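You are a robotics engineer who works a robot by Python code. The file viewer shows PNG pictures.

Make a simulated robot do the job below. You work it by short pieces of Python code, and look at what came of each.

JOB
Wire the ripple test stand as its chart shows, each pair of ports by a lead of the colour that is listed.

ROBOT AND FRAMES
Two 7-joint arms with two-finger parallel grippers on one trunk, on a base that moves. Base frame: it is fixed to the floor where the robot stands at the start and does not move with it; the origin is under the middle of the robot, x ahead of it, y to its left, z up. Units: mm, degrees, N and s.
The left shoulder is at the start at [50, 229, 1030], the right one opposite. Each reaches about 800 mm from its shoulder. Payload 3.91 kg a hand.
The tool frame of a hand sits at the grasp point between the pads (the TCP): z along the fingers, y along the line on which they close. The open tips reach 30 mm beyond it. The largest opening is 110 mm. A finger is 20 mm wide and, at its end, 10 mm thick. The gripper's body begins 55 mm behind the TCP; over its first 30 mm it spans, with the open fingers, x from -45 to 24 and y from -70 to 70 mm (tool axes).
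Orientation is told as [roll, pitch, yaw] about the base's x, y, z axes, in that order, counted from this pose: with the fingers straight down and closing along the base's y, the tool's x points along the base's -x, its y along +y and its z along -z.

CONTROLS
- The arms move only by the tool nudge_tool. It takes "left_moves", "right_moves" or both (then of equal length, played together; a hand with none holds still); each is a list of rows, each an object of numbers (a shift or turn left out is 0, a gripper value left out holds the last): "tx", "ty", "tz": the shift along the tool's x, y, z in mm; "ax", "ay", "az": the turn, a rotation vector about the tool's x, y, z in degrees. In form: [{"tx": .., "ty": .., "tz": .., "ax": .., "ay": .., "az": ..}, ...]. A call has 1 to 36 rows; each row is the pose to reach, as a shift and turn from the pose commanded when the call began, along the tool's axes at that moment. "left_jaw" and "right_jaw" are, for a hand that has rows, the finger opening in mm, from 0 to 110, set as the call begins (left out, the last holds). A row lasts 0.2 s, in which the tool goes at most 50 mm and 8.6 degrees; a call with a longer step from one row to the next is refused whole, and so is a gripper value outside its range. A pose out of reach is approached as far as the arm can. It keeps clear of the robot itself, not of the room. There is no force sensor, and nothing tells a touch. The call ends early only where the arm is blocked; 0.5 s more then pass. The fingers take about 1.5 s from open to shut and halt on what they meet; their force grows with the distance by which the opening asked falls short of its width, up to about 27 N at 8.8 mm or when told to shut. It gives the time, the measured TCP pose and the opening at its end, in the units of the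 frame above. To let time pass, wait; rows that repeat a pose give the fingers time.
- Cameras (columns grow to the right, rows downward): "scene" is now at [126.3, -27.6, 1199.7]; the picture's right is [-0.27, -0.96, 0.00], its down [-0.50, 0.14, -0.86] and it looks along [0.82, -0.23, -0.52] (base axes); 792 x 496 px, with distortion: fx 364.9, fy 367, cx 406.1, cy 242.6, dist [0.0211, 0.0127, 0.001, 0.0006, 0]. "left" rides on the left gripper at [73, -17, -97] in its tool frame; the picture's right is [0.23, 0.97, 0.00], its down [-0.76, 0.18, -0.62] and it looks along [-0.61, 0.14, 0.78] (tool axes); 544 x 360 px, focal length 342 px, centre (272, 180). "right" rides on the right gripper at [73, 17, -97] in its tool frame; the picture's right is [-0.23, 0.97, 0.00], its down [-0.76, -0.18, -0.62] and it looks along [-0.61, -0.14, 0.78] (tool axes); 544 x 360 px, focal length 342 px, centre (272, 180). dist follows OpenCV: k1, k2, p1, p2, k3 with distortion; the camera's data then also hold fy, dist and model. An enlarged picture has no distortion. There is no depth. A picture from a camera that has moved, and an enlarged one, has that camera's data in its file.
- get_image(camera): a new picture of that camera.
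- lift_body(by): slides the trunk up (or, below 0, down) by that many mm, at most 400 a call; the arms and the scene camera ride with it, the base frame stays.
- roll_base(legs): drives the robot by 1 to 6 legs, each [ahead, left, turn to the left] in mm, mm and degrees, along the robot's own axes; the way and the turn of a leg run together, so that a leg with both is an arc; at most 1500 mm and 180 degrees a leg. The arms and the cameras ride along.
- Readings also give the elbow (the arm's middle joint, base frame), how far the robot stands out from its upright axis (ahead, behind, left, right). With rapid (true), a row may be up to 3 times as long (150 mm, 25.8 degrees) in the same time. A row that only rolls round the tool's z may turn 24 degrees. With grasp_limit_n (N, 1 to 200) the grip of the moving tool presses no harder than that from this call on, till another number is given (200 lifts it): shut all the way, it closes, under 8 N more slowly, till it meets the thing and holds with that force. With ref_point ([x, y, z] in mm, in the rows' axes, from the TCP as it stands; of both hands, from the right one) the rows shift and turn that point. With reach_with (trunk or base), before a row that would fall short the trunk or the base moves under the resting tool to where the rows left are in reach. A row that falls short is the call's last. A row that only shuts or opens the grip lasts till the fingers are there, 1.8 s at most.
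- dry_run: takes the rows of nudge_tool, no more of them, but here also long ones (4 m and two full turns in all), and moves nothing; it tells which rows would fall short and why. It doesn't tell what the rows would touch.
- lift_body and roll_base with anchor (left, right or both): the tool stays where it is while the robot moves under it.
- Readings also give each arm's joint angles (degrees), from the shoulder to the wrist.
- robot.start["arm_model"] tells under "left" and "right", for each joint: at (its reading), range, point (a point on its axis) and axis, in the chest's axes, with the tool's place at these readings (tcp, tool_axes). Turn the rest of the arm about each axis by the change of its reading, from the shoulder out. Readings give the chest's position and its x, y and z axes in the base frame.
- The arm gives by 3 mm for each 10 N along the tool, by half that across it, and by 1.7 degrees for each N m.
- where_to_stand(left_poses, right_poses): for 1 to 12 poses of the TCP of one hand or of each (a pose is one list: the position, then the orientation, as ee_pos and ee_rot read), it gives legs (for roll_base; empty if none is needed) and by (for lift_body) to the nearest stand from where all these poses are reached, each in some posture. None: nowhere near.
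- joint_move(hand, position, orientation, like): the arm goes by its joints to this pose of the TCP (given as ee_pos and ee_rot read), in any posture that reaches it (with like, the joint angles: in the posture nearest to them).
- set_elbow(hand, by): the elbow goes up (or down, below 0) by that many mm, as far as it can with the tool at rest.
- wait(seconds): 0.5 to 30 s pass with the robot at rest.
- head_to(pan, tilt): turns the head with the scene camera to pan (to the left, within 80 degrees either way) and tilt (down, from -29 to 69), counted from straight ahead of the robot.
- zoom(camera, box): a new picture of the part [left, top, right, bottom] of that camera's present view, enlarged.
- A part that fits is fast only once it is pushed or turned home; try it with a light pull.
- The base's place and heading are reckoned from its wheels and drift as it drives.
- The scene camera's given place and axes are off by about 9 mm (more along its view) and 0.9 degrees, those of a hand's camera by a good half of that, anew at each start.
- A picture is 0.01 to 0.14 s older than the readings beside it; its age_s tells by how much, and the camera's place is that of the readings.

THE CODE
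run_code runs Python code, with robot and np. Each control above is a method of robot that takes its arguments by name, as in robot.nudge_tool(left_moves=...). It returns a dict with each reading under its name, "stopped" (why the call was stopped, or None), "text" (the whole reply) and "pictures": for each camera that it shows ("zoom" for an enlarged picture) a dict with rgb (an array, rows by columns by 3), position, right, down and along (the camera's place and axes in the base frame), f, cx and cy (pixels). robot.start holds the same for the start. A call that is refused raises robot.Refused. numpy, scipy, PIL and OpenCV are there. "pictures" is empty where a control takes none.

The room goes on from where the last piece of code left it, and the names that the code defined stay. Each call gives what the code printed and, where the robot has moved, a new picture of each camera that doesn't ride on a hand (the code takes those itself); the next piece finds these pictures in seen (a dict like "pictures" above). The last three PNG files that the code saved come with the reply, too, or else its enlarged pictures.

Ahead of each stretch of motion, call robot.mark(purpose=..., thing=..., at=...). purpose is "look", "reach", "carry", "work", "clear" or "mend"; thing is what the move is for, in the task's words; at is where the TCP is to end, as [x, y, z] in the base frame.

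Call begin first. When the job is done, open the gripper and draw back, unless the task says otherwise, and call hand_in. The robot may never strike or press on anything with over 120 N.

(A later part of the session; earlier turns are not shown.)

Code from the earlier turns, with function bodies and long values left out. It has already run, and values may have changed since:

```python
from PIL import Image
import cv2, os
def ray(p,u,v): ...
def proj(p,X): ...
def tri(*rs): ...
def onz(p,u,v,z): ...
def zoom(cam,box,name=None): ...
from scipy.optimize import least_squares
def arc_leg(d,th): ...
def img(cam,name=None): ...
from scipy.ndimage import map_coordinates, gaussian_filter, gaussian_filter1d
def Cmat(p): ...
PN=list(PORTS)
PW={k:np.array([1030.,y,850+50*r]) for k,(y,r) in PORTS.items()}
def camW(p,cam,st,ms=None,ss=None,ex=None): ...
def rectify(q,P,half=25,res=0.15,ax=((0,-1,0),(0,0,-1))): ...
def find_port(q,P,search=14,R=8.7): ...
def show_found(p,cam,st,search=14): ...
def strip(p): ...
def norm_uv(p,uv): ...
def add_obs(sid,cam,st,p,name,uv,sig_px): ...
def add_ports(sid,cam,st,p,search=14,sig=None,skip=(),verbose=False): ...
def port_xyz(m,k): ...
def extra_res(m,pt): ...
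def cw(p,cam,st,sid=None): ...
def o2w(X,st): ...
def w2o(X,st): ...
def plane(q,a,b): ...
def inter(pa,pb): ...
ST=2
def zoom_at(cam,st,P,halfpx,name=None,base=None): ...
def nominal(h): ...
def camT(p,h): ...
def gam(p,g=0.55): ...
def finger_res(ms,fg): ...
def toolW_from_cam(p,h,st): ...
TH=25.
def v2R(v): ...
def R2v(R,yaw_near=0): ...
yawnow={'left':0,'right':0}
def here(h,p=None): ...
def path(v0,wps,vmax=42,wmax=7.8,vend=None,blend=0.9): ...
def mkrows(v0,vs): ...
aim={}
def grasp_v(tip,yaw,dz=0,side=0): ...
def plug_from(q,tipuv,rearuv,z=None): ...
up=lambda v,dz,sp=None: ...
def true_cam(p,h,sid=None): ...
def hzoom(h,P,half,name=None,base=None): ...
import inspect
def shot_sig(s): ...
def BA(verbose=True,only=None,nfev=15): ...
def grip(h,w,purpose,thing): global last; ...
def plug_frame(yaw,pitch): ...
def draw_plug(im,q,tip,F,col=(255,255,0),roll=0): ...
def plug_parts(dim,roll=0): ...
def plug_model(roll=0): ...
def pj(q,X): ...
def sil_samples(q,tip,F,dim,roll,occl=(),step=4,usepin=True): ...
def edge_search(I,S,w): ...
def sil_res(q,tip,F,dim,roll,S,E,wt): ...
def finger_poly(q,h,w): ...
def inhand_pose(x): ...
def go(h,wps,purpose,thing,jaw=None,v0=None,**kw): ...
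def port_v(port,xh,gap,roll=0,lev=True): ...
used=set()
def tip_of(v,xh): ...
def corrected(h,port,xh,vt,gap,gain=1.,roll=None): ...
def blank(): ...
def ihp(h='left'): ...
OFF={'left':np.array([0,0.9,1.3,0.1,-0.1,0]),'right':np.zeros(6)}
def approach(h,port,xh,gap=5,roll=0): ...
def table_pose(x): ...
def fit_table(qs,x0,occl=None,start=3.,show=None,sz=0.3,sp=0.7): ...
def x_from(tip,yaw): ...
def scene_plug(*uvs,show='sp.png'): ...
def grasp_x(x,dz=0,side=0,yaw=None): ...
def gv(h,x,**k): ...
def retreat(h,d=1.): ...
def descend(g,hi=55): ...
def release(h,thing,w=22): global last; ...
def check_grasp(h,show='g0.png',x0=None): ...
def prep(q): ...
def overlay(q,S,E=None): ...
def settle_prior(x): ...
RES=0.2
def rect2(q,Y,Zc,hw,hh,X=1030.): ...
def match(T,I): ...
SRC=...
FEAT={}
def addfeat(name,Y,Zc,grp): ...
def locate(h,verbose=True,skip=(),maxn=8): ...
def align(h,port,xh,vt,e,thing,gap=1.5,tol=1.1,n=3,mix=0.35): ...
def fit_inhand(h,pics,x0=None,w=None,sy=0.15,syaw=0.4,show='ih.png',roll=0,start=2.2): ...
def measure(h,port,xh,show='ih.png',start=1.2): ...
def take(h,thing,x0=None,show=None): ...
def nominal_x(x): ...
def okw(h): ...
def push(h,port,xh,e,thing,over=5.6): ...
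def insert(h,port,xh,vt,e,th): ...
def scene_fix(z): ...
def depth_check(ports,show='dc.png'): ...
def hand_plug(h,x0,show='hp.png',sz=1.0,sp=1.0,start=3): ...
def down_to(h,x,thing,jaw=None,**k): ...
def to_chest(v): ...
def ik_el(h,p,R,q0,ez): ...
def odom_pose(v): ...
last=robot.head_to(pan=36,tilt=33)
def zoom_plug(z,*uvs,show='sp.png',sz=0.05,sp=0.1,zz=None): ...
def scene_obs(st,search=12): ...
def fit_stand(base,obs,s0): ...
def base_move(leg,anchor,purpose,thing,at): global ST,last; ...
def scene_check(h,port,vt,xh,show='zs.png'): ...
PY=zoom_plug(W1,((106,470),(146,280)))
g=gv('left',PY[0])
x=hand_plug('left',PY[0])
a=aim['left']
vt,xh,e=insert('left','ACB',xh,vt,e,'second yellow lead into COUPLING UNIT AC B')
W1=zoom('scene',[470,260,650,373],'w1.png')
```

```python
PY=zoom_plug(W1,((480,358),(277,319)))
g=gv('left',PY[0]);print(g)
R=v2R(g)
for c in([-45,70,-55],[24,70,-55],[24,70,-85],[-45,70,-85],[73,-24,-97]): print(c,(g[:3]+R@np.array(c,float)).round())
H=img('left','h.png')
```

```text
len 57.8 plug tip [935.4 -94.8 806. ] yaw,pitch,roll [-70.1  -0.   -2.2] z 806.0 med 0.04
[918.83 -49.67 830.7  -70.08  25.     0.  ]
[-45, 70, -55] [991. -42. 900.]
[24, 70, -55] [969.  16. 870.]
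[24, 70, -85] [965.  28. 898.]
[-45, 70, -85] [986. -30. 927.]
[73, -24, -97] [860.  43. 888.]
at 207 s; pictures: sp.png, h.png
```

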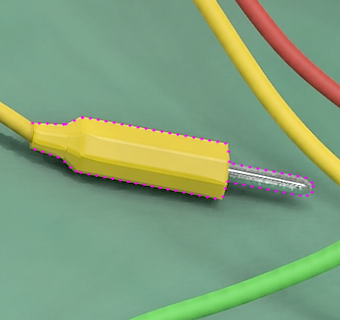

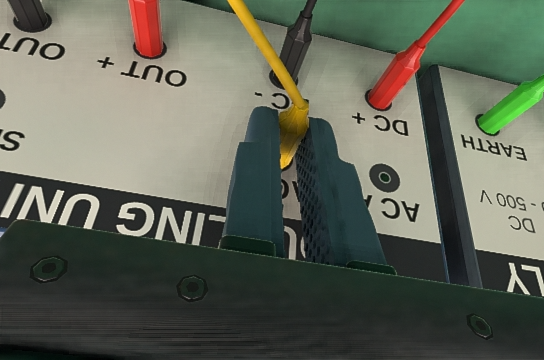

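```python
qW=cw(W1,'scene',ST);qH=true_cam(H,'left')
cur=np.array([(265,0),(312,92),(362,160),(410,240),(450,298),(490,340),(540,378),(620,430),(715,495)],float)
cs=np.stack([np.interp(np.arange(0,8,.02),np.arange(9),cur[:,i]) for i in(0,1)],1)
for uv in[(265,52),(250,28),(235,2)]:
    b=min((tri(ray(qH,*uv),ray(qW,*c))+(c,) for c in cs),key=lambda t:t[1][0]);print(b)
for c in cur[2:8]: print(c,[onz(qW,*c,z).round() for z in(820,840,860)])
H2=img('right','h2.png');print(here('right'))
```

```text
(array([1018.51,    9.72,  844.68]), [2.0, 2.0], array([265.,   0.]))
(array([989.53,   1.34, 865.25]), [0.4, 0.4], array([265.,   0.]))
(array([975.68,  -5.17, 871.07]), [0.0, 0.0], array([271.58,  12.88]))
[362. 160.] [array([986., -41., 820.]), array([961., -45., 840.]), array([935., -48., 860.])]
[410. 240.] [array([957., -65., 820.]), array([933., -67., 840.]), array([910., -69., 860.])]
[450. 298.] [array([939., -82., 820.]), array([916., -83., 840.]), array([894., -84., 860.])]
[490. 340.] [array([929., -95., 820.]), array([907., -96., 840.]), array([884., -97., 860.])]
[540. 378.] [array([ 922., -110.,  820.]), array([ 900., -110.,  840.]), array([ 879., -110.,  860.])]
[620. 430.] [array([ 915., -132.,  820.]), array([ 894., -131.,  840.]), array([ 873., -130.,  860.])]
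[ 771.18 -449.49  832.67  -75.8    20.23    0.17]
at 207 s; pictures: h2.png
```

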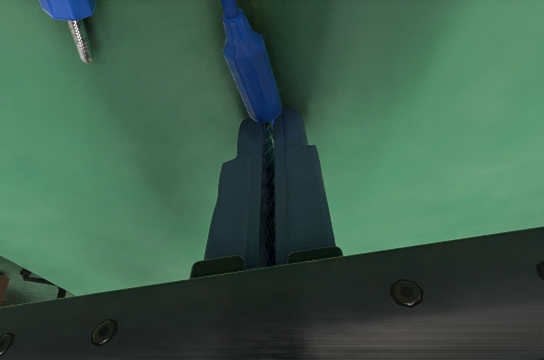

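```python
release('left','second yellow lead')
n_=np.array([-np.sin(np.radians(g[3])),np.cos(np.radians(g[3])),0]);pre=up(g,30);pre[:3]-=16*n_;hi=up(g,75);hi[:3]-=30*n_
go('left',[retreat('left'),np.r_[925,0,955,-25,TH,0],hi,np.r_[pre,22]],'reach','yellow lead, second plug',jaw=24)
x=hand_plug('left',PY[0],sz=4,sp=5)
```

```text
jaw 21.9 None
15 rows; at [903.5 -54.9 860.3 -70.   25.1   0.1] err [-0.3  0.3 -0.4  0.1  0.1  0.1] w 24.0 q [97.0, 43.9, -97.5, 100.6, 101.2, -62.2, -16.3] chest z 1021.2
plug tip [934.6 -93.2 808.2] yaw,pitch,roll [-69.8  -0.6  -1.4] z 808.6 med 0.07
at 211 s; pictures: scene, hp.png
```

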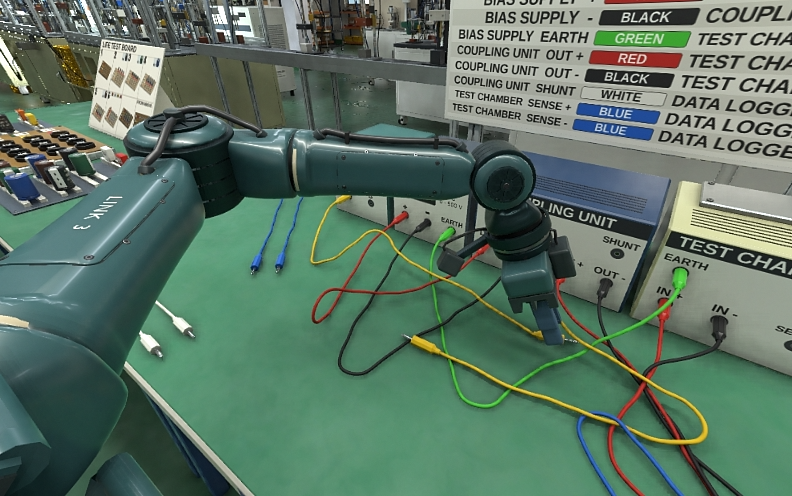

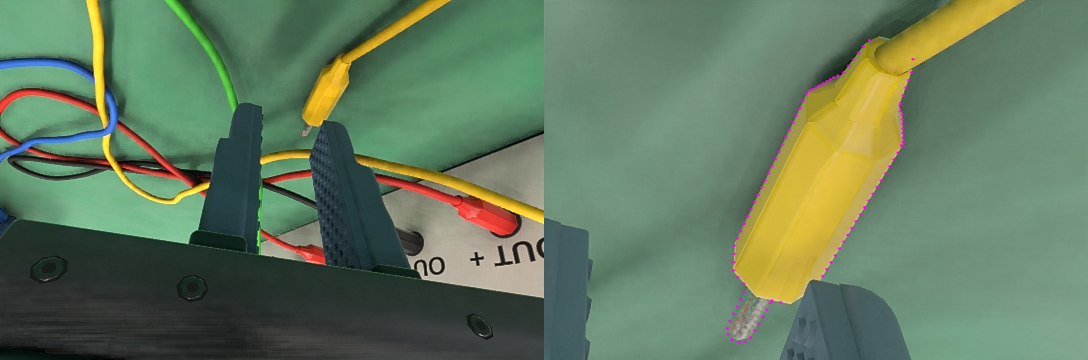

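```python
go('left',[up(g,17,14),up(g,8,12),np.r_[g,9]],'reach','yellow lead, second plug')
x0=check_grasp('left')
xh=nominal_x(take('left','yellow lead, second plug'));a=aim['left']
if okw('left') and 8<xh[0]<16:
    go('left',[np.r_[a[0]-14,a[1]+2,a[2]+28,a[3]+3,TH,0,22],np.r_[885,20,925,-30,TH,0],np.r_[920,78,924,-2,TH,0]]+approach('left','ACA',xh,gap=7),'carry','yellow lead to COUPLING UNIT AC A')
    vt,xh,e=measure('left','ACA',xh)
```

```text
5 rows; at [919.1 -48.4 831.3 -70.   25.3   0.1] err [0.3 1.3 0.6 0.1 0.3 0.1] w 24.5 q [93.3, 42.7, -97.9, 96.2, 100.1, -60.1, -20.0] chest z 1022.3
in hand [ 10.1  -1.5 -24.    0.1  -0.9   0.1] tip [ 46.14  -1.41 -24.61] med 0.02
jaw 11.0 None
in hand [ 12.7  -0.  -25.6  -0.1   0.7   0.5] tip [ 48.74  -0.08 -25.17] med 0.22
15 rows; at [974.   79.4 917.5  -0.2  25.5   0.3] err [-0.8  0.2 -2.1 -0.2  0.2  0.3] w 11.0 q [108.4, 48.4, -102.6, 94.7, 83.6, -72.5, 46.8] chest z 1019.7
['ACB:2', 'DC-:1', 'X6:1', 'BE:3', 'OUT+:2', 'X5:1', '-:1'] res 0.2 true-aim [-0.27  1.07 -0.33 -0.14  0.2   0.34]
in hand [ 12.8  -0.  -25.7  -0.2   0.3   0.8] tip [ 48.8   -0.12 -25.55] med 0.33
tip-port [-6.41  0.13 -0.85] axis yaw,pitch [-0.4  0.9]
at 218 s; pictures: scene, g0.png, ih.png
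```

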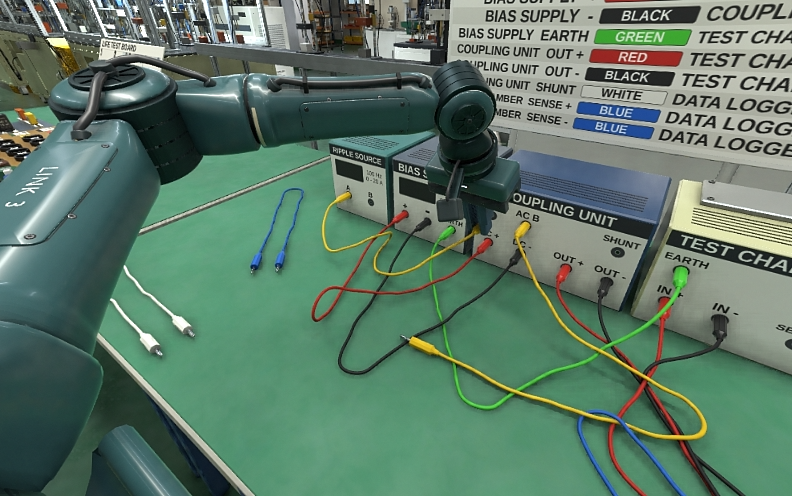

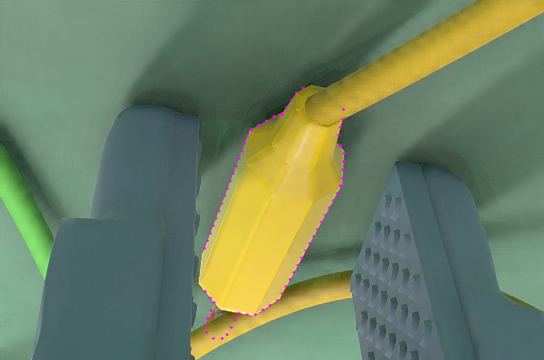

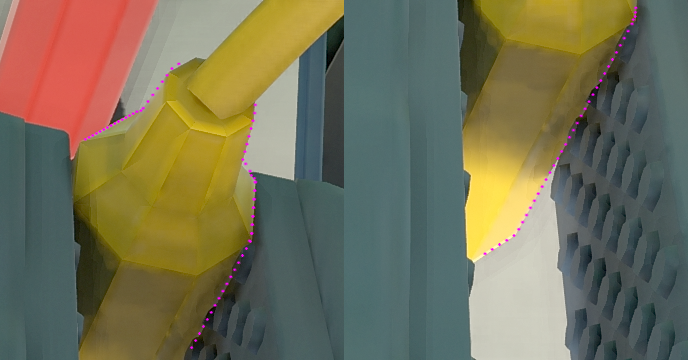

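```python
OFF['left']=np.array([0.1,1.3,-0.3,0.0,0.2,0])
vt,xh,e=insert('left','ACA',xh,vt,e,'yellow lead into COUPLING UNIT AC A')
W1=zoom('scene',[360,300,520,400],'w1.png')
```

```text
4 rows; at [979.5  80.5 920.6   0.4  24.6   0. ] err [-0.4  1.6 -0.6  0.3  0.1  0. ] w 11.0 q [108.2, 47.4, -102.3, 92.5, 84.8, -73.3, 45.9] chest z 1019.7
['ACB:2', 'X7:1', 'DC-:1', 'X6:1', 'BE:3', 'X5:1', 'OUT+:2', '-:1'] res 0.2 true-aim [-0.42  1.92  0.1   0.28  0.05  0.13]
in hand [ 12.8   0.  -25.7  -0.1   0.3   0.9] tip [ 48.78  -0.08 -25.51] med 0.31
tip-port [-1.98  1.08  0.33] axis yaw,pitch [ 0.2 -0.1]
3 rows; at [980.2  78.9 919.    0.3  24.6   0.1] err [-0.5  1.  -1.9  0.3  0.1  0.1] w 11.0 q [108.0, 47.1, -102.3, 92.4, 84.6, -73.1, 46.1] chest z 1019.7
['ACB:2', 'X7:1', 'DC-:1', 'X6:1', 'BE:3', 'OUT+:2', 'X5:1', '-:1'] res 0.2 true-aim [-0.06  1.38 -1.03  0.28  0.16  0.11]
in hand [ 12.7  -0.  -25.7  -0.1   0.4   0.4] tip [ 48.68  -0.06 -25.45] med 0.24
tip-port [-0.89 -0.42 -0.94] axis yaw,pitch [0.3 0. ]
8 rows; at [1000.1   79.8  920.8    0.4   23.7    0.2] err [-5.6  1.6 -0.7  0.4 -0.8  0.2] w 11.0 q [106.6, 43.7, -101.4, 85.4, 86.1, -73.5, 42.3] chest z 1019.9
['ACB:2', 'X7:1', 'DC-:1', 'X6:1', 'BE:3', 'OUT+:1', 'X5:1', '-:1'] res 0.3 true-aim [-5.29  1.63 -0.08  0.28 -0.73  0.22]
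in hand [ 12.8   0.  -25.8  -0.1   0.6  -0.3] tip [ 48.85  -0.05 -25.44] med 0.32
tip-port [18.63  0.18 -0.09] axis yaw,pitch [ 0.2 -0.7]
depth by hand travel 18.47
HOME
at 221 s; pictures: scene, ih.png, w1.png
```

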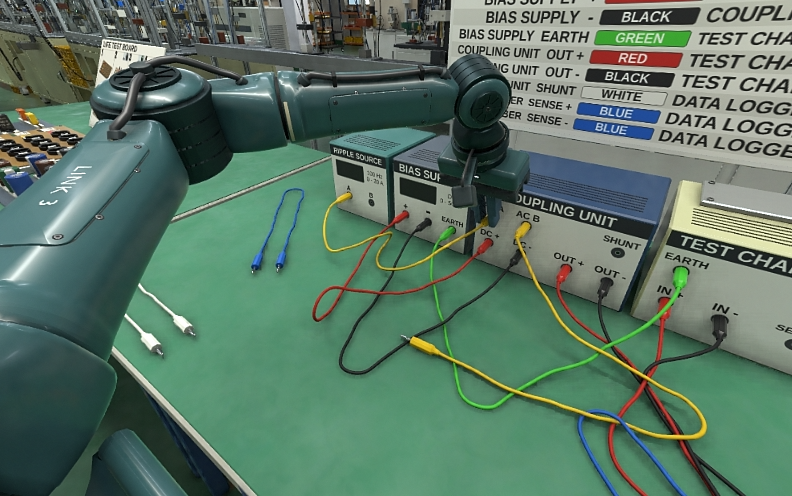

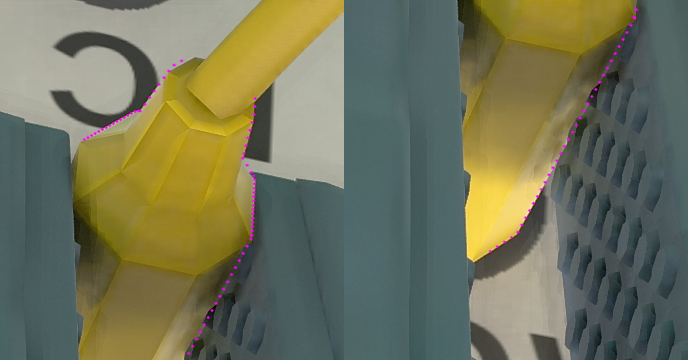

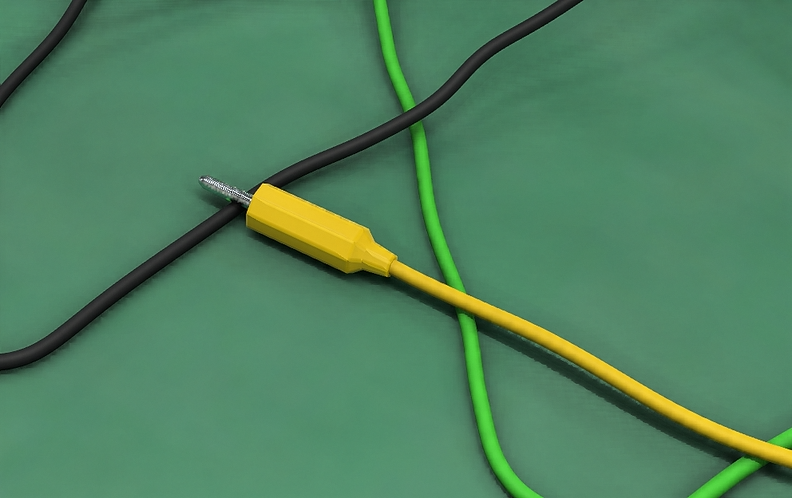

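```python
PY=zoom_plug(W1,((200,180),(393,266)))
PU=scene_plug(((277,273),(283,252)),((252,275),(261,253)),((195,337),(172,317)),((163,359),(140,334)),show='sp2.png')
release('left','yellow lead');g=gv('left',PY[0]);g[0]+=2.0
go('left',[retreat('left'),np.r_[900,75,950,35,TH,0]]+descend(g,50),'reach','second yellow lead, last plug',jaw=26)
x0=check_grasp('left')
```

```text
len 58.0 plug tip [808.  101.9 806. ] yaw,pitch,roll [94.3  0.  -2.9] z 806.0 med 0.08
plug tip [802.2 350.8 806. ] yaw,pitch,roll [-138.1   -0.    -0.1] z 806.0 med 0.41
plug tip [775.6 380.5 806. ] yaw,pitch,roll [-138.    -0.    -1.1] z 806.0 med 0.41
plug tip [650.5 325.7 806. ] yaw,pitch,roll [-92.8  -0.   -1.5] z 806.0 med 0.36
plug tip [610.2 327.8 806. ] yaw,pitch,roll [-93.6  -0.   14.8] z 806.0 med 0.84
jaw 22.0 None
19 rows; at [815.7  54.  831.2  94.2  25.3  -0.1] err [ 2.   1.2 -0.8 -0.1  0.3 -0.1] w 25.9 q [108.6, 37.6, -115.8, 111.9, 91.7, -95.8, 163.9] chest z 1020.7
in hand [ 31.6   6.  -39.4   1.1  15.5  13.1] tip [ 66.28   6.61 -29.81] med 0.61
at 226 s; pictures: scene, sp.png, sp2.png, g0.png
```

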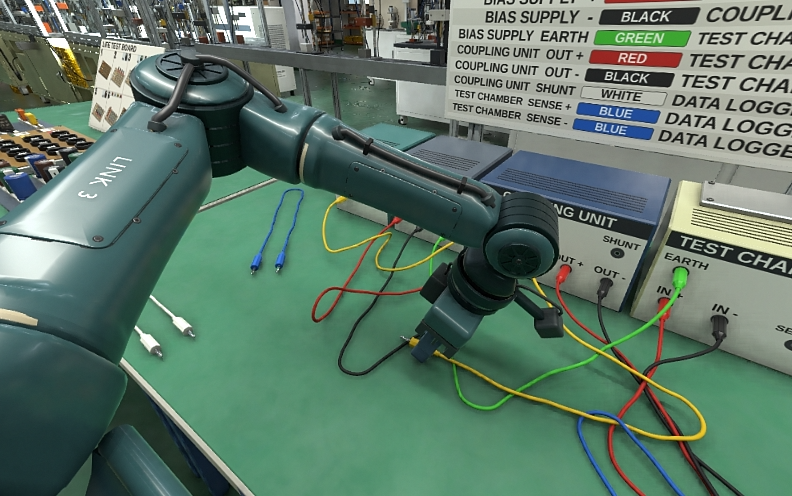

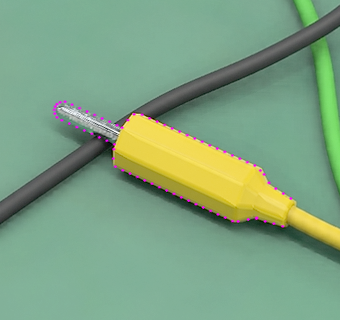

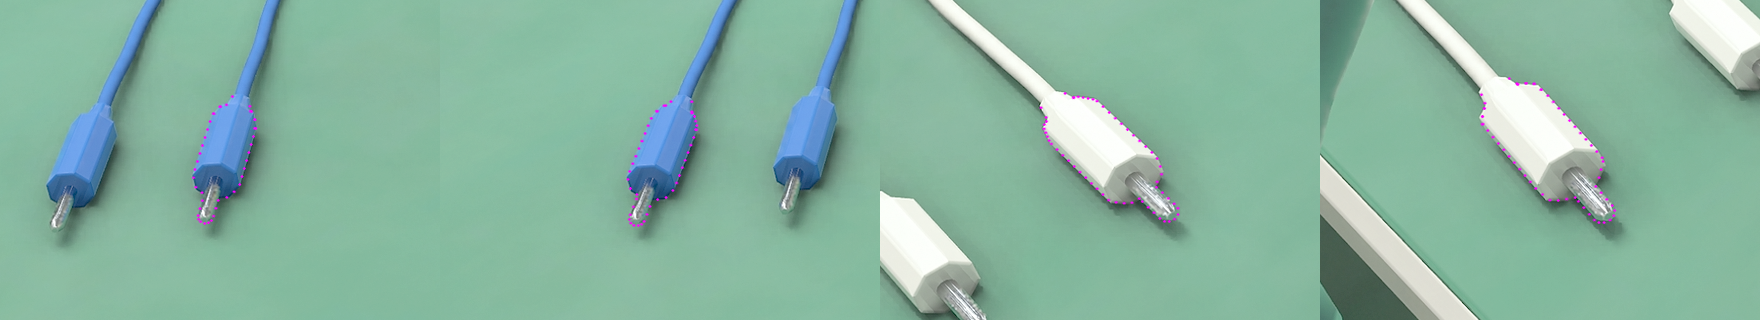

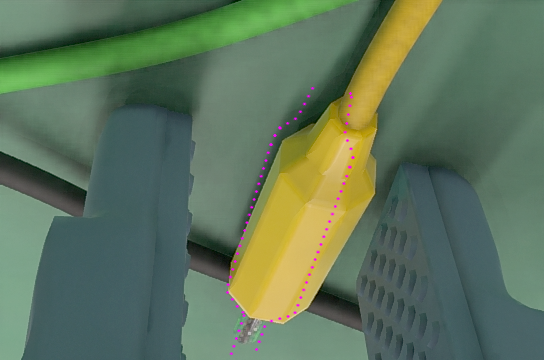

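```python
xhL=take('left','second yellow lead, last plug',x0=np.array([13,0,-26.3,0,0,0.]),show='g1.png')
robot.mark(purpose='look',thing='blue lead',at=last['left_ee_pos'])
last=robot.head_to(pan=-14,tilt=38)
Gr=img('right');x=hand_plug('right',x_from(aim['right'][:2]+13.5*plug_frame(-76,0)[:2,0],-76),sz=1,sp=2)
```

```text
jaw 10.6 None
in hand [ 13.4   0.1 -25.7  -0.1   1.1   2.8] tip [ 49.44   0.02 -24.98] med 0.33
plug tip [ 774.3 -460.5  807.7] yaw,pitch,roll [-75.6  -1.3   6.5] z 808.5 med 0.12
at 229 s; pictures: scene, g1.png, hp.png
```

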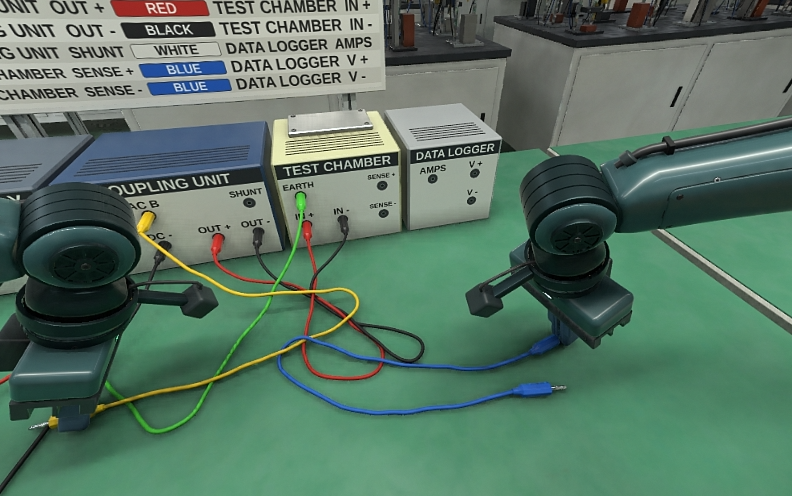

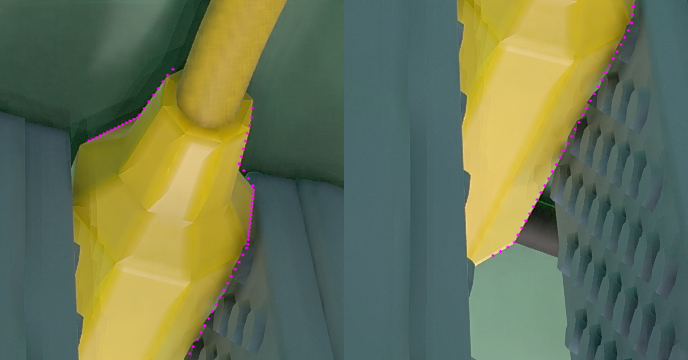

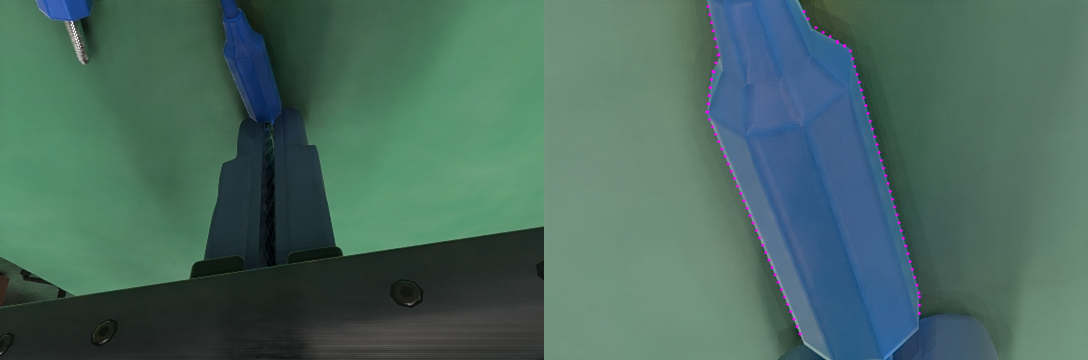

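```python
grip('right',23,'reach','blue lead')
v=here('right');t,F=table_pose(x);d=F[:2,0]/np.linalg.norm(F[:2,0])
g=aim['right'].copy();g[:2]+=(t[:2]-48.0*d)-v[:2];g[4]=TH;g[2]+=0.0
mid=(aim['right']+g)/2;mid[2]+=2.5
go('right',[np.r_[mid,12],np.r_[g,10]],'reach','blue lead')
x0=check_grasp('right')
```

```text
jaw 22.8 None
6 rows; at [ 762.2 -413.4  832.7  -75.7   25.3    0.1] err [ 0.2 -1.8  1.8  0.3  0.3 -0. ] w 22.8 q [112.1, 46.2, -117.5, 130.9, 84.7, -95.1, 158.0] chest z 1020.7
in hand [  7.7   0.6 -23.5  -7.8  -3.2   4.4] tip [ 43.26  -4.25 -25.49] med 0.22
at 231 s; pictures: scene, g0.png
```

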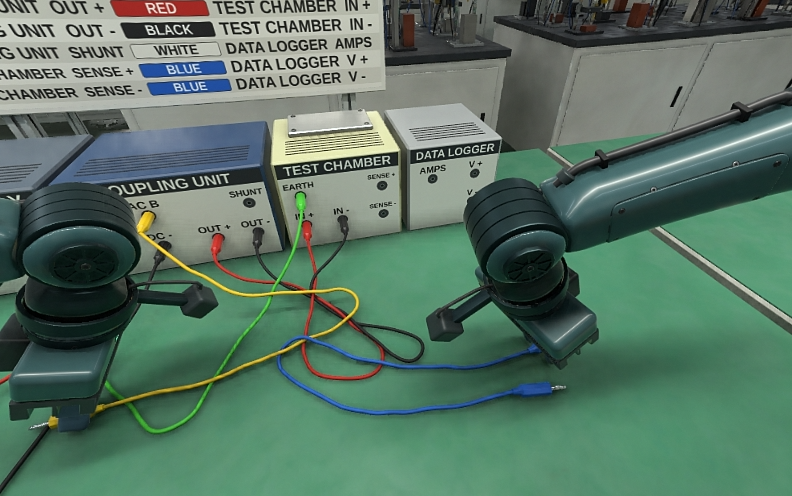

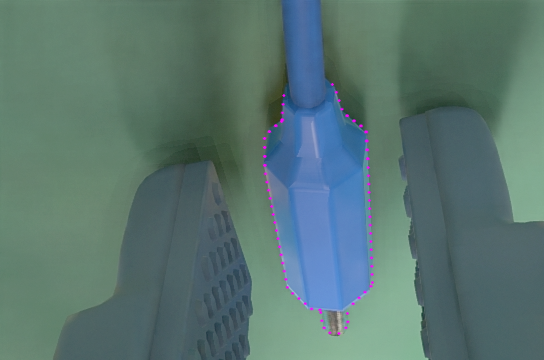

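```python
RB=[[225,85,316,145],[235,125,326,185]]
xhR=take('right','blue lead',x0=np.array([10,0,-25.5,0,0,0.]),show='g1.png')
x2=fit_inhand('right',ihp('right'),xhR,sy=3,syaw=5,show=None)
pull=[np.r_[762,-430,856,-76,TH,0,24],np.r_[740,-640,880,-80,TH,0,30]]
go('right',pull+[np.r_[700,-860,885,-85,TH,0,30]],'carry','blue lead',dry=True)
```

```text
jaw 11.3 None
in hand [ 11.    0.3 -25.7  -0.3  -0.6  11.9] tip [ 47.01   0.08 -26.03] med 0.17
in hand [ 10.1   0.4 -24.9  -0.3  -1.3  11.9] tip [ 46.05   0.2  -25.74] med 0.18
18 rows: every row is in reach
at 232 s; pictures: scene, g1.png
```

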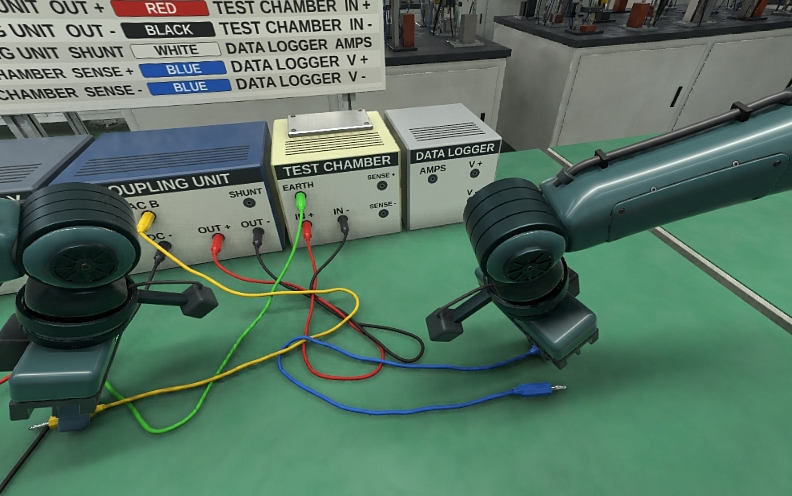

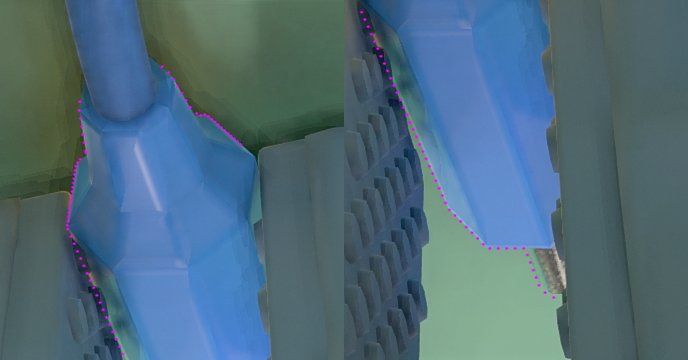

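```python
go('right',[np.r_[762,-430,856,-76,TH,0,24],np.r_[725,-700,885,-82,TH,0,28]],'carry','blue lead out of the yellow lead')
W1=zoom('scene',[200,240,560,465],'w1.png')
```

```text
13 rows; at [ 727.2 -703.6  888.6  -82.    25.1   -0. ] err [ 2.2 -3.6  3.6  0.   0.1 -0. ] w 11.3 q [128.8, 101.0, -115.9, 120.7, 64.4, -108.7, 96.0] chest z 1019.3
at 235 s; pictures: scene, w1.png
```

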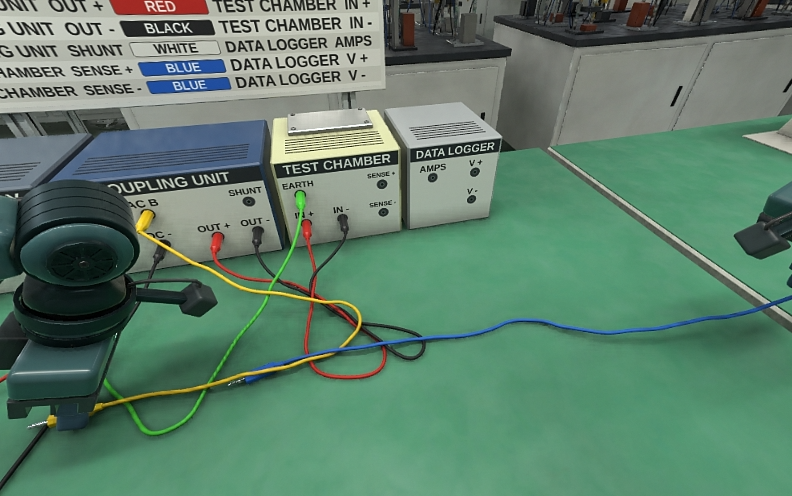

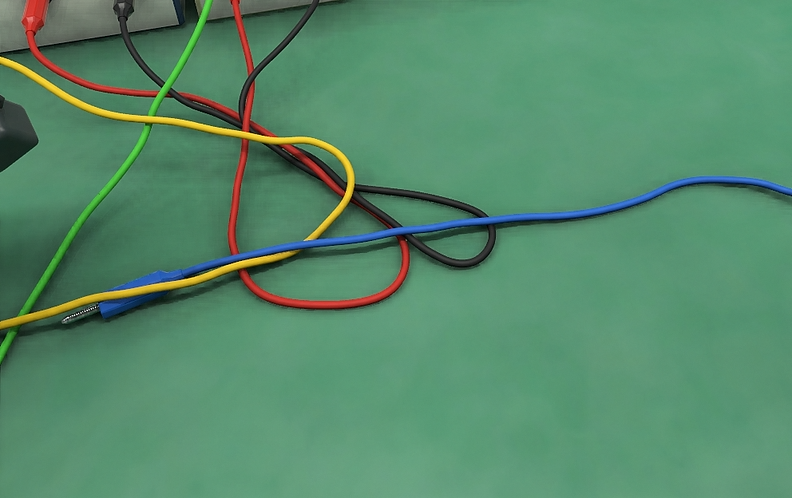

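```python
go('right',[np.r_[680,-975,885,-85,TH,0,30]],'carry','blue lead out of the yellow lead')
W1=zoom('scene',[280,270,560,445],'w1.png')
```

```text
12 rows; at [ 681.5 -977.   887.5  -84.5   25.1    0.2] err [ 1.5 -2.   2.5  0.5  0.1  0.2] w 11.3 q [126.2, 99.4, -108.4, 64.6, 58.4, -86.6, 48.2] chest z 1019.4
at 238 s; pictures: scene, w1.png
```

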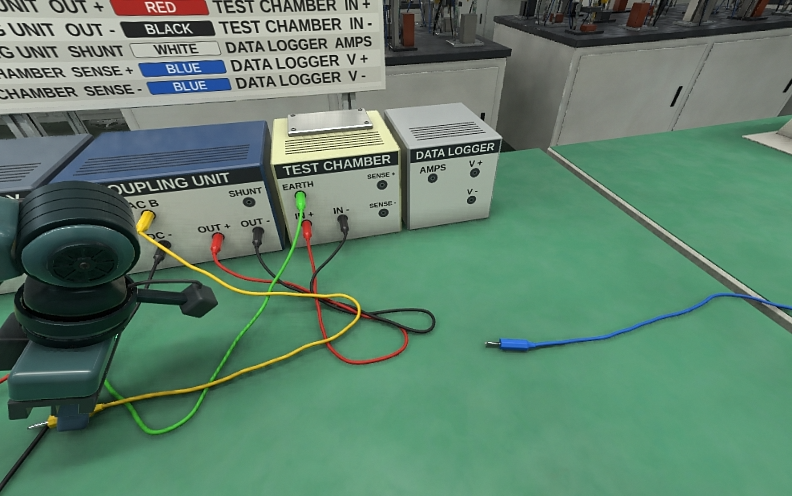

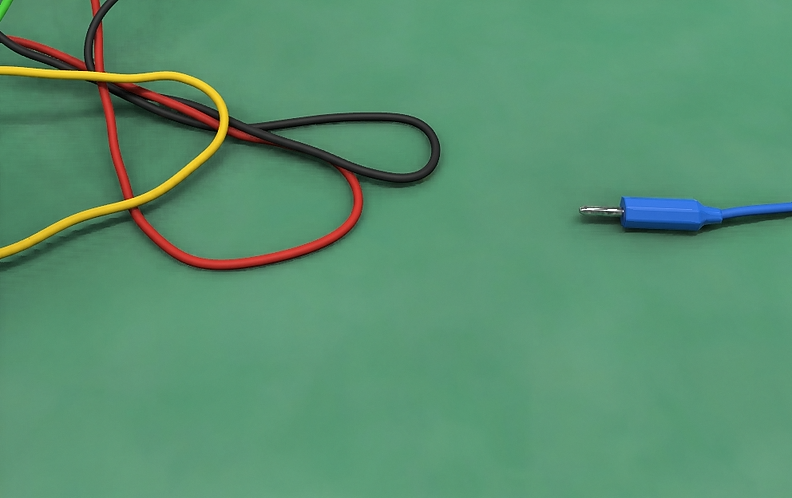

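```python
def go2(W,purpose,thing,jaw={},dry=False):
    global last
    vs={h:path(aim[h].copy(),w) for h,w in W.items()};n=max(len(v) for v in vs.values())
    for h,v in vs.items():
        if len(v)<n:
            V=np.vstack([aim[h],v]);s=np.linspace(0,len(v),n+1)[1:]
            vs[h]=np.stack([np.interp(s,np.arange(len(V)),V[:,i]) for i in range(6)],1)
    arg={h+'_moves':mkrows(aim[h],v) for h,v in vs.items()}
    d=robot.dry_run(**arg)['text']
    if dry or d!='every row is in reach' or n>36: print(n,'rows:',d);return False
    h0=list(W)[0];robot.mark(purpose=purpose,thing=thing,at=w2o(vs[h0][-1][:3],ST).round(1).tolist())
    last=robot.nudge_tool(**arg,**{h+'_jaw':j for h,j in jaw.items()})
    if last['stopped']: print('STOPPED',last['stopped'])
    for h,v in vs.items():
        aim[h]=v[-1].copy();yawnow[h]=v[-1][3];print(h,n,'rows; err',(here(h)-aim[h]).round(1),'w',last[h+'_width'],last[h+'_joint angles'])
    return not last['stopped']
_fi=inspect.getsource if False else None
xhL=nominal_x(xhL);xhR=fit_inhand('right',ihp('right'),xhR,show=None,roll=xhR[5],start=1.2)
OFF['right']=np.array([0.5,-1.8,1.8,0.2,0.2,0]);a=aim['left']
W={'left':[np.r_[a[0],a[1]+10,a[2]+34,a[3]-5,TH,0,26],np.r_[835,215,905,55,TH,0],np.r_[915,330,880,5,TH,0]]+approach('left','B',xhL,gap=7),
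   'right':[np.r_[790,-820,935,-55,TH,0],np.r_[895,-490,895,-6,TH,0]]+approach('right','V-',xhR,gap=10)}
if go2(W,'carry','yellow lead to RIPPLE SOURCE B and blue lead to DATA LOGGER V-'):
    vtL,xhL,eL=measure('left','B',xhL)
    vtR=locate('right');xhR=fit_inhand('right',ihp('right'),xhR,show='ih2.png',roll=xhR[5],start=1.2);print(tip_of(vtR,xhR)[0]-PW['V-'])
```

```text
in hand [ 12.6   0.  -26.8  -0.1   0.1  13. ] tip [ 48.62  -0.04 -26.69] med 0.26
left 20 rows; err [ 1.6  1.6 -1.9  0.4 -0.1  0.1] w 10.7 [109.4, 65.4, -115.2, 71.1, 98.2, -60.6, 3.8]
right 20 rows; err [ 3.9  0.8  1.1  0.1 -0.1 -0.3] w 11.3 [110.6, 50.1, -114.0, 97.1, 83.1, -64.0, 49.8]
FEW features ['+:1']
['+:1'] res 0.0 true-aim [ 2.25  0.85 -1.82  0.38 -0.06  0.13]
in hand [ 13.2   0.  -25.5   0.4   0.6   2.6] tip [ 49.16   0.28 -25.17] med 0.4
tip-port [-5.26  0.21 -1.06] axis yaw,pitch [0.8 0.6]
FEW features []
in hand [ 12.6  -0.1 -26.9  -0.7  -0.6  13. ] tip [ 48.61  -0.49 -27.23] med 0.32
Traceback (most recent call last):
  File "code111", line 24, in <module>
    vtR=locate('right');xhR=fit_inhand('right',ihp('right'),xhR,show='ih2.png',roll=xhR[5],start=1.2);print(tip_of(vtR,xhR)[0]-PW['V-'])
                                                                                                            ~~~~~~^^^^^^^^^
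  File "code36", line 28, in tip_of
    t,F=inhand_pose(xh);R=v2R(v);return v[:3]+R@t,R@F[:,0]
                          ~~~^^^
  File "code26", line 2, in v2R
    def v2R(v): return Rz(v[3])@Rot.from_euler('x',v[5],degrees=True).as_matrix()@Rot.from_euler('y',-v[4],degrees=True).as_matrix()@R0m
                          ~^^^
TypeError: 'NoneType' object is not subscriptable
at 242 s; pictures: scene, ih.png, ih2.png
```

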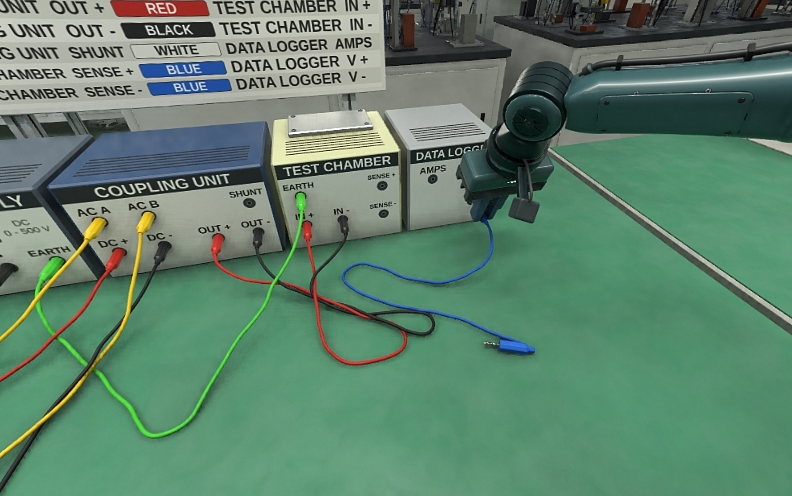

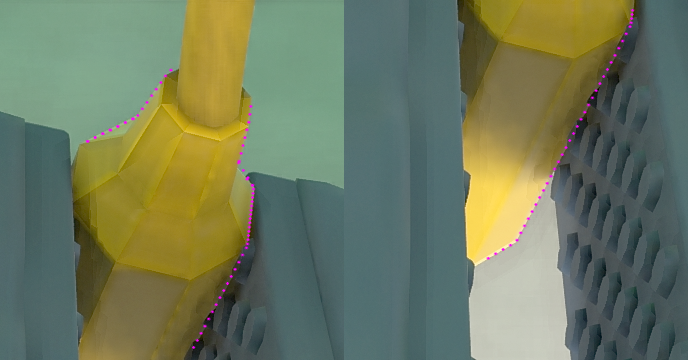

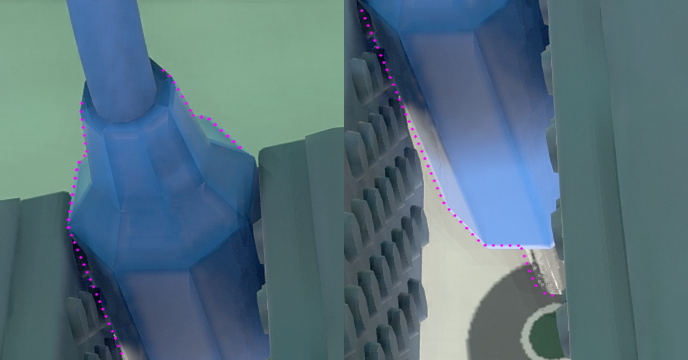

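```python
HL=img('left','h.png');HR=img('right','h2.png')
big=np.zeros((701,4751),np.float32)
for q in SRC[8:]:
    a,ok=rect2(q,-20,860,475,70);big[ok]=a[ok]
ys=-20+475-np.arange(4751)*RES;zs=860+70-np.arange(701)*RES
prof=big[(zs>812)&(zs<832)].mean(0);d=gaussian_filter1d(prof,1.5,order=1)
from scipy.signal import find_peaks
pk=find_peaks(np.abs(d),height=2.5,distance=6)[0];print([(round(ys[i],1),round(d[i],1)) for i in pk])
for y in(360,200,0,-220,-400):
    prof=big[:,np.abs(ys-y)<15].mean(1);d=gaussian_filter1d(prof,1.5,order=1);pk=find_peaks(np.abs(d),height=3,distance=4)[0];print(y,[(round(zs[i],1),round(d[i],1)) for i in pk if zs[i]<815])
b=np.clip(big,0,255).astype(np.uint8)[400:];Image.fromarray(np.hstack([b[:,700:1100],b[:,3800:4200],b[:,4450:]])).save('tex.png')
```

```text
[(np.float64(454.2), np.float32(7.3)), (np.float64(438.2), np.float32(-6.3)), (np.float64(436.0), np.float32(23.9)), (np.float64(294.0), np.float32(-23.0)), (np.float64(279.0), np.float32(8.8)), (np.float64(276.0), np.float32(23.8)), (np.float64(124.0), np.float32(-24.3)), (np.float64(109.6), np.float32(5.5)), (np.float64(106.0), np.float32(25.4)), (np.float64(-126.0), np.float32(-24.9)), (np.float64(-127.2), np.float32(2.8)), (np.float64(-129.6), np.float32(-8.0)), (np.float64(-139.6), np.float32(8.6)), (np.float64(-144.0), np.float32(7.4)), (np.float64(-316.0), np.float32(-7.1)), (np.float64(-318.8), np.float32(-22.1)), (np.float64(-326.6), np.float32(2.5)), (np.float64(-329.0), np.float32(4.7)), (np.float64(-334.0), np.float32(13.4)), (np.float64(-476.0), np.float32(-13.7)), (np.float64(-478.4), np.float32(-5.7))]
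360 [(np.float64(804.0), np.float32(-22.4)), (np.float64(801.6), np.float32(6.6)), (np.float64(800.2), np.float32(7.9)), (np.float64(790.4), np.float32(-29.4))]
200 [(np.float64(804.0), np.float32(-22.0)), (np.float64(802.0), np.float32(3.8)), (np.float64(800.6), np.float32(12.0))]
0 [(np.float64(804.0), np.float32(-23.9)), (np.float64(801.8), np.float32(7.1)), (np.float64(800.6), np.float32(8.2))]
-220 [(np.float64(803.8), np.float32(-15.1)), (np.float64(800.4), np.float32(13.1))]
-400 [(np.float64(804.0), np.float32(-18.8)), (np.float64(800.6), np.float32(11.6))]
at 242 s; pictures: h.png, h2.png, tex.png
```

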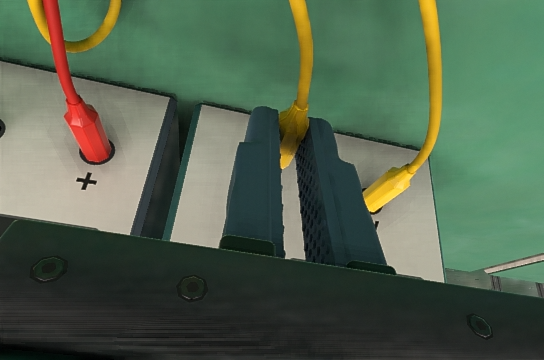

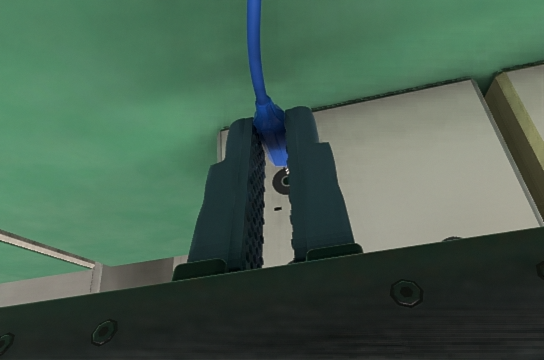

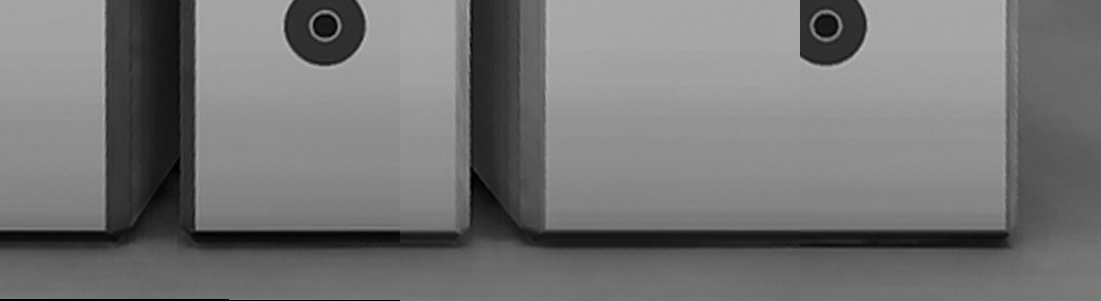

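```python
PANELS=[(436,294),(276,124),(106,-126),(-144,-316),(-334,-476)]
EDG=[]
for a_,b_ in PANELS:
    for z in(812,830,850,870,890,908): EDG+=[(np.array([1030.,a_,z]),1,-1),(np.array([1030.,b_,z]),1,1)]
    for y in np.arange(b_+8,a_-7,18.): EDG.append((np.array([1030.,y,804.]),2,1))
def hand_mask(h,q):
    w=last[h+'_width'];qt=camT(q,h);out=[]
    for s in(-1,1):
        B=np.array([[x,s*y,z] for x in(-11,11) for y,z in[(w/2-1,31),(w/2+11,31),(w/2+16,10),(w/2+18,-45),(w/2-1,-45)]],float)
        out.append(cv2.convexHull(pj(qt,B).astype(np.float32))[:,0])
    return out
def visible(h,base,uv,m=6):
    u,v=uv;lim=(218+0.146*u) if h=='left' else (305-0.14*u)
    return m<u<544-m and m<v<lim-m and all(cv2.pointPolygonTest(p,(float(u),float(v)),True)<-m for p in hand_mask(h,base))
def edge_obs(h,base,q,maxn=16):
    c=[(np.linalg.norm(P-q['position']),P,ax,sg) for P,ax,sg in EDG if (P-q['position'])@q['along']>50 and visible(h,base,pj(q,P[None])[0],9)]
    c.sort(key=lambda a:a[0]);out=[];zs=[]
    for dd,P,ax,sg in c[:maxn]:
        if dd>330: break
        qz=None
        for z in zs:
            u,v=pj(z[1],P[None])[0]
            if 45<u<500 and 45<v<315: zz,qz=z
        if qz is None: zz=hzoom(h,P,80,base=base);qz=true_cam(zz,h);zs.append((zz,qz))
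        I,ok=rect2(qz,P[1],P[2],*( (6,3) if ax==1 else (3,6)))
        if not ok.all(): continue
        I=I if ax==1 else I.T
        if sg<0: I=I[:,::-1]
        pr=I.mean(0);d=-gaussian_filter1d(pr,1.2,order=1);lvl=pr[:8].mean()
        k=[i for i in range(12,50) if d[i]>d[i-1] and d[i]>=d[i+1] and d[i]>0.018*lvl]
        if not k or lvl<90: continue
        i=k[0];ins=I[:,:i-5]
        if ins.std()>0.05*lvl or I[:,i+4:i+7].std()>0.07*lvl: continue
        off=(i+.5*(d[i-1]-d[i+1])/(d[i-1]-2*d[i]+d[i+1])-30)*RES
        X=P.copy();X[ax]-=off*sg;out.append((P,ax,norm_uv(zz,pj(qz,X[None])[0])))
    return out
def half_port(h,base,port):
    z=hzoom(h,PW[port],46,base=base);qz=true_cam(z,h);im,g=rectify(qz,PW[port],16,0.1);G=gaussian_filter(im.astype(float).mean(2),1.2);c=np.zeros(2)
    lvl=np.percentile(G,97)
    for rng in(3.5,1.5):
        an=np.radians(np.arange(0,360,3));r=np.arange(7.95-rng-1,7.95+rng+1,0.05);xs=c[0]+np.cos(an)[:,None]*r;ys=c[1]+np.sin(an)[:,None]*r
        pr=map_coordinates(G,[(ys-g[0])/.1,(xs-g[0])/.1],order=1);d=gaussian_filter1d(pr,3,axis=1,order=1);d[:,:15]=0;d[:,-15:]=0;k=d.argmax(1);n=np.arange(len(an))
        ok=(pr[n,np.minimum(k+14,len(r)-1)]>0.8*lvl)&(np.abs(pr[n,k-14]/lvl-0.36)<0.13)
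        E=np.stack([xs[n,k],ys[n,k]],1)[ok]
        if len(E)<25: return None
        s=least_squares(lambda x:np.hypot(*(E-x).T)-7.95,c,loss='cauchy',f_scale=0.15 if rng<2 else .6);c=s.x
    if (np.abs(s.fun)<.12).sum()<28: return None
    return norm_uv(z,pj(qz,(PW[port]+np.array([0,-c[0],-c[1]]))[None])[0]),1.5/z['f']
def locate(h,verbose=True,maxn=6,port=None):
    base=img(h);q=true_cam(base,h);cand=[]
    groups={k:PW[k]+np.array([0,0,9]) for k in PN};groups.update({v[2]:v[0] for v in FEAT.values() if v[2][0]=='X'})
    for k,P in groups.items():
        if (P-q['position'])@q['along']<50: continue
        u,v=proj(q,P)[0];lim=(218+0.146*u) if h=='left' else (305-0.14*u)
        if -10<u<554 and 4<v<lim+8: cand.append((np.linalg.norm(P-q['position']),k,P))
    obs=[];got=[]
    for dd,k,P in sorted(cand,key=lambda a:a[0]):
        if len(got)>=maxn: break
        z=hzoom(h,P,72,base=base);qz=true_cam(z,h);n0=len(obs)
        if k in PW and k not in used:
            f=find_port(qz,PW[k],5,R=8.0)
            if f and f['n']>=55 and f['rms']<0.12 and abs(f['r']-8)<0.35: obs.append((k,PW[k],norm_uv(z,f['uv']),(0.5 if f['n']>80 else 1.0)/z['f']))
            elif k==port and h=='right':
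                f=half_port(h,base,k)
                if f: obs.append((k,PW[k],*f))
        for nm,(Pf,T,grp) in FEAT.items():
            if grp!=k: continue
            I,ok=rect2(qz,Pf[1],Pf[2],13,11.6)
            if not ok[20:-20,20:-20].all(): continue
            d,sc=match(T,I)
            if sc>0.9: obs.append((nm,Pf,norm_uv(z,pj(qz,(Pf+np.array([0,d[0],d[1]]))[None])[0]),1.0/z['f']))
        if len(obs)>n0: got.append(f'{k}:{len(obs)-n0}')
    ed=edge_obs(h,base,q) if len(got)<4 else []
    if len(got)+len(ed)/3<2: print('FEW features',got,len(ed))
    def f(ex):
        q=camW(base,h,ST,ex=ex);r=[]
        for nm,P,o,sg in obs:
            X=P-q['position'];r+=list((np.array([X@q['right'],X@q['down']])/(X@q['along'])-o)/sg)
        for P,ax,o in ed:
            d=q['along']+o[0]*q['right']+o[1]*q['down'];X=q['position']+d*(1030-q['position'][0])/d[0];r.append((X[ax]-P[ax])/0.25)
        return np.r_[r,ex/np.array([1.5]*3+[.12]*3)]
    s=least_squares(f,np.zeros(6),loss='soft_l1',f_scale=1.)
    q=camW(base,h,ST,ex=s.x);qt=camT(base,h)
    Rt=Cmat(q)@Cmat(qt).T;t=q['position']-Rt@qt['position'];v=np.r_[t,R2v(Rt,yawnow[h])]
    sd=np.sqrt(np.diag(np.linalg.inv(s.jac.T@s.jac)))
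    if verbose: print(got,len(ed),'edges; res',np.sort(np.abs(s.fun[:-6]))[-3:].round(1),'true-aim',(v-aim[h]).round(2))
    return v
def measure(h,port,xh,show='ih.png',start=1.2):
    vt=locate(h,port=port);x=fit_inhand(h,ihp(h),xh,show=show,start=start,roll=xh[5] if abs(xh[5])>6 else 0)
    tp,ax=tip_of(vt,x);print('tip-port',(tp-PW[port]).round(2),'axis yaw,pitch',(ax[1:]*57.3).round(1))
    return vt,x,tp-PW[port]
vtL,xhL,eL=measure('left','B',xhL,show=None);vtR,xhR,eR=measure('right','V-',xhR,show=None)
scene_check('right','V-',vtR,xhR)
```

```text
['+:1'] 15 edges; res [0.1 0.2 0.2] true-aim [ 0.77  1.37 -1.25  0.4  -0.06  0.13]
in hand [ 13.2   0.  -25.5   0.4   0.7   1.8] tip [ 49.16   0.27 -25.11] med 0.34
tip-port [-6.73  0.73 -0.43] axis yaw,pitch [0.8 0.7]
['V-:1'] 10 edges; res [0.4 0.5 0.5] true-aim [ 2.63  0.69  1.65  0.11 -0.14 -0.43]
in hand [ 12.5  -0.1 -26.8  -0.7  -0.7  12.9] tip [ 48.49  -0.49 -27.21] med 0.3
tip-port [-8.17  1.76 -0.95] axis yaw,pitch [-0.8 -1.2]
at 242 s; pictures: zs.png
```

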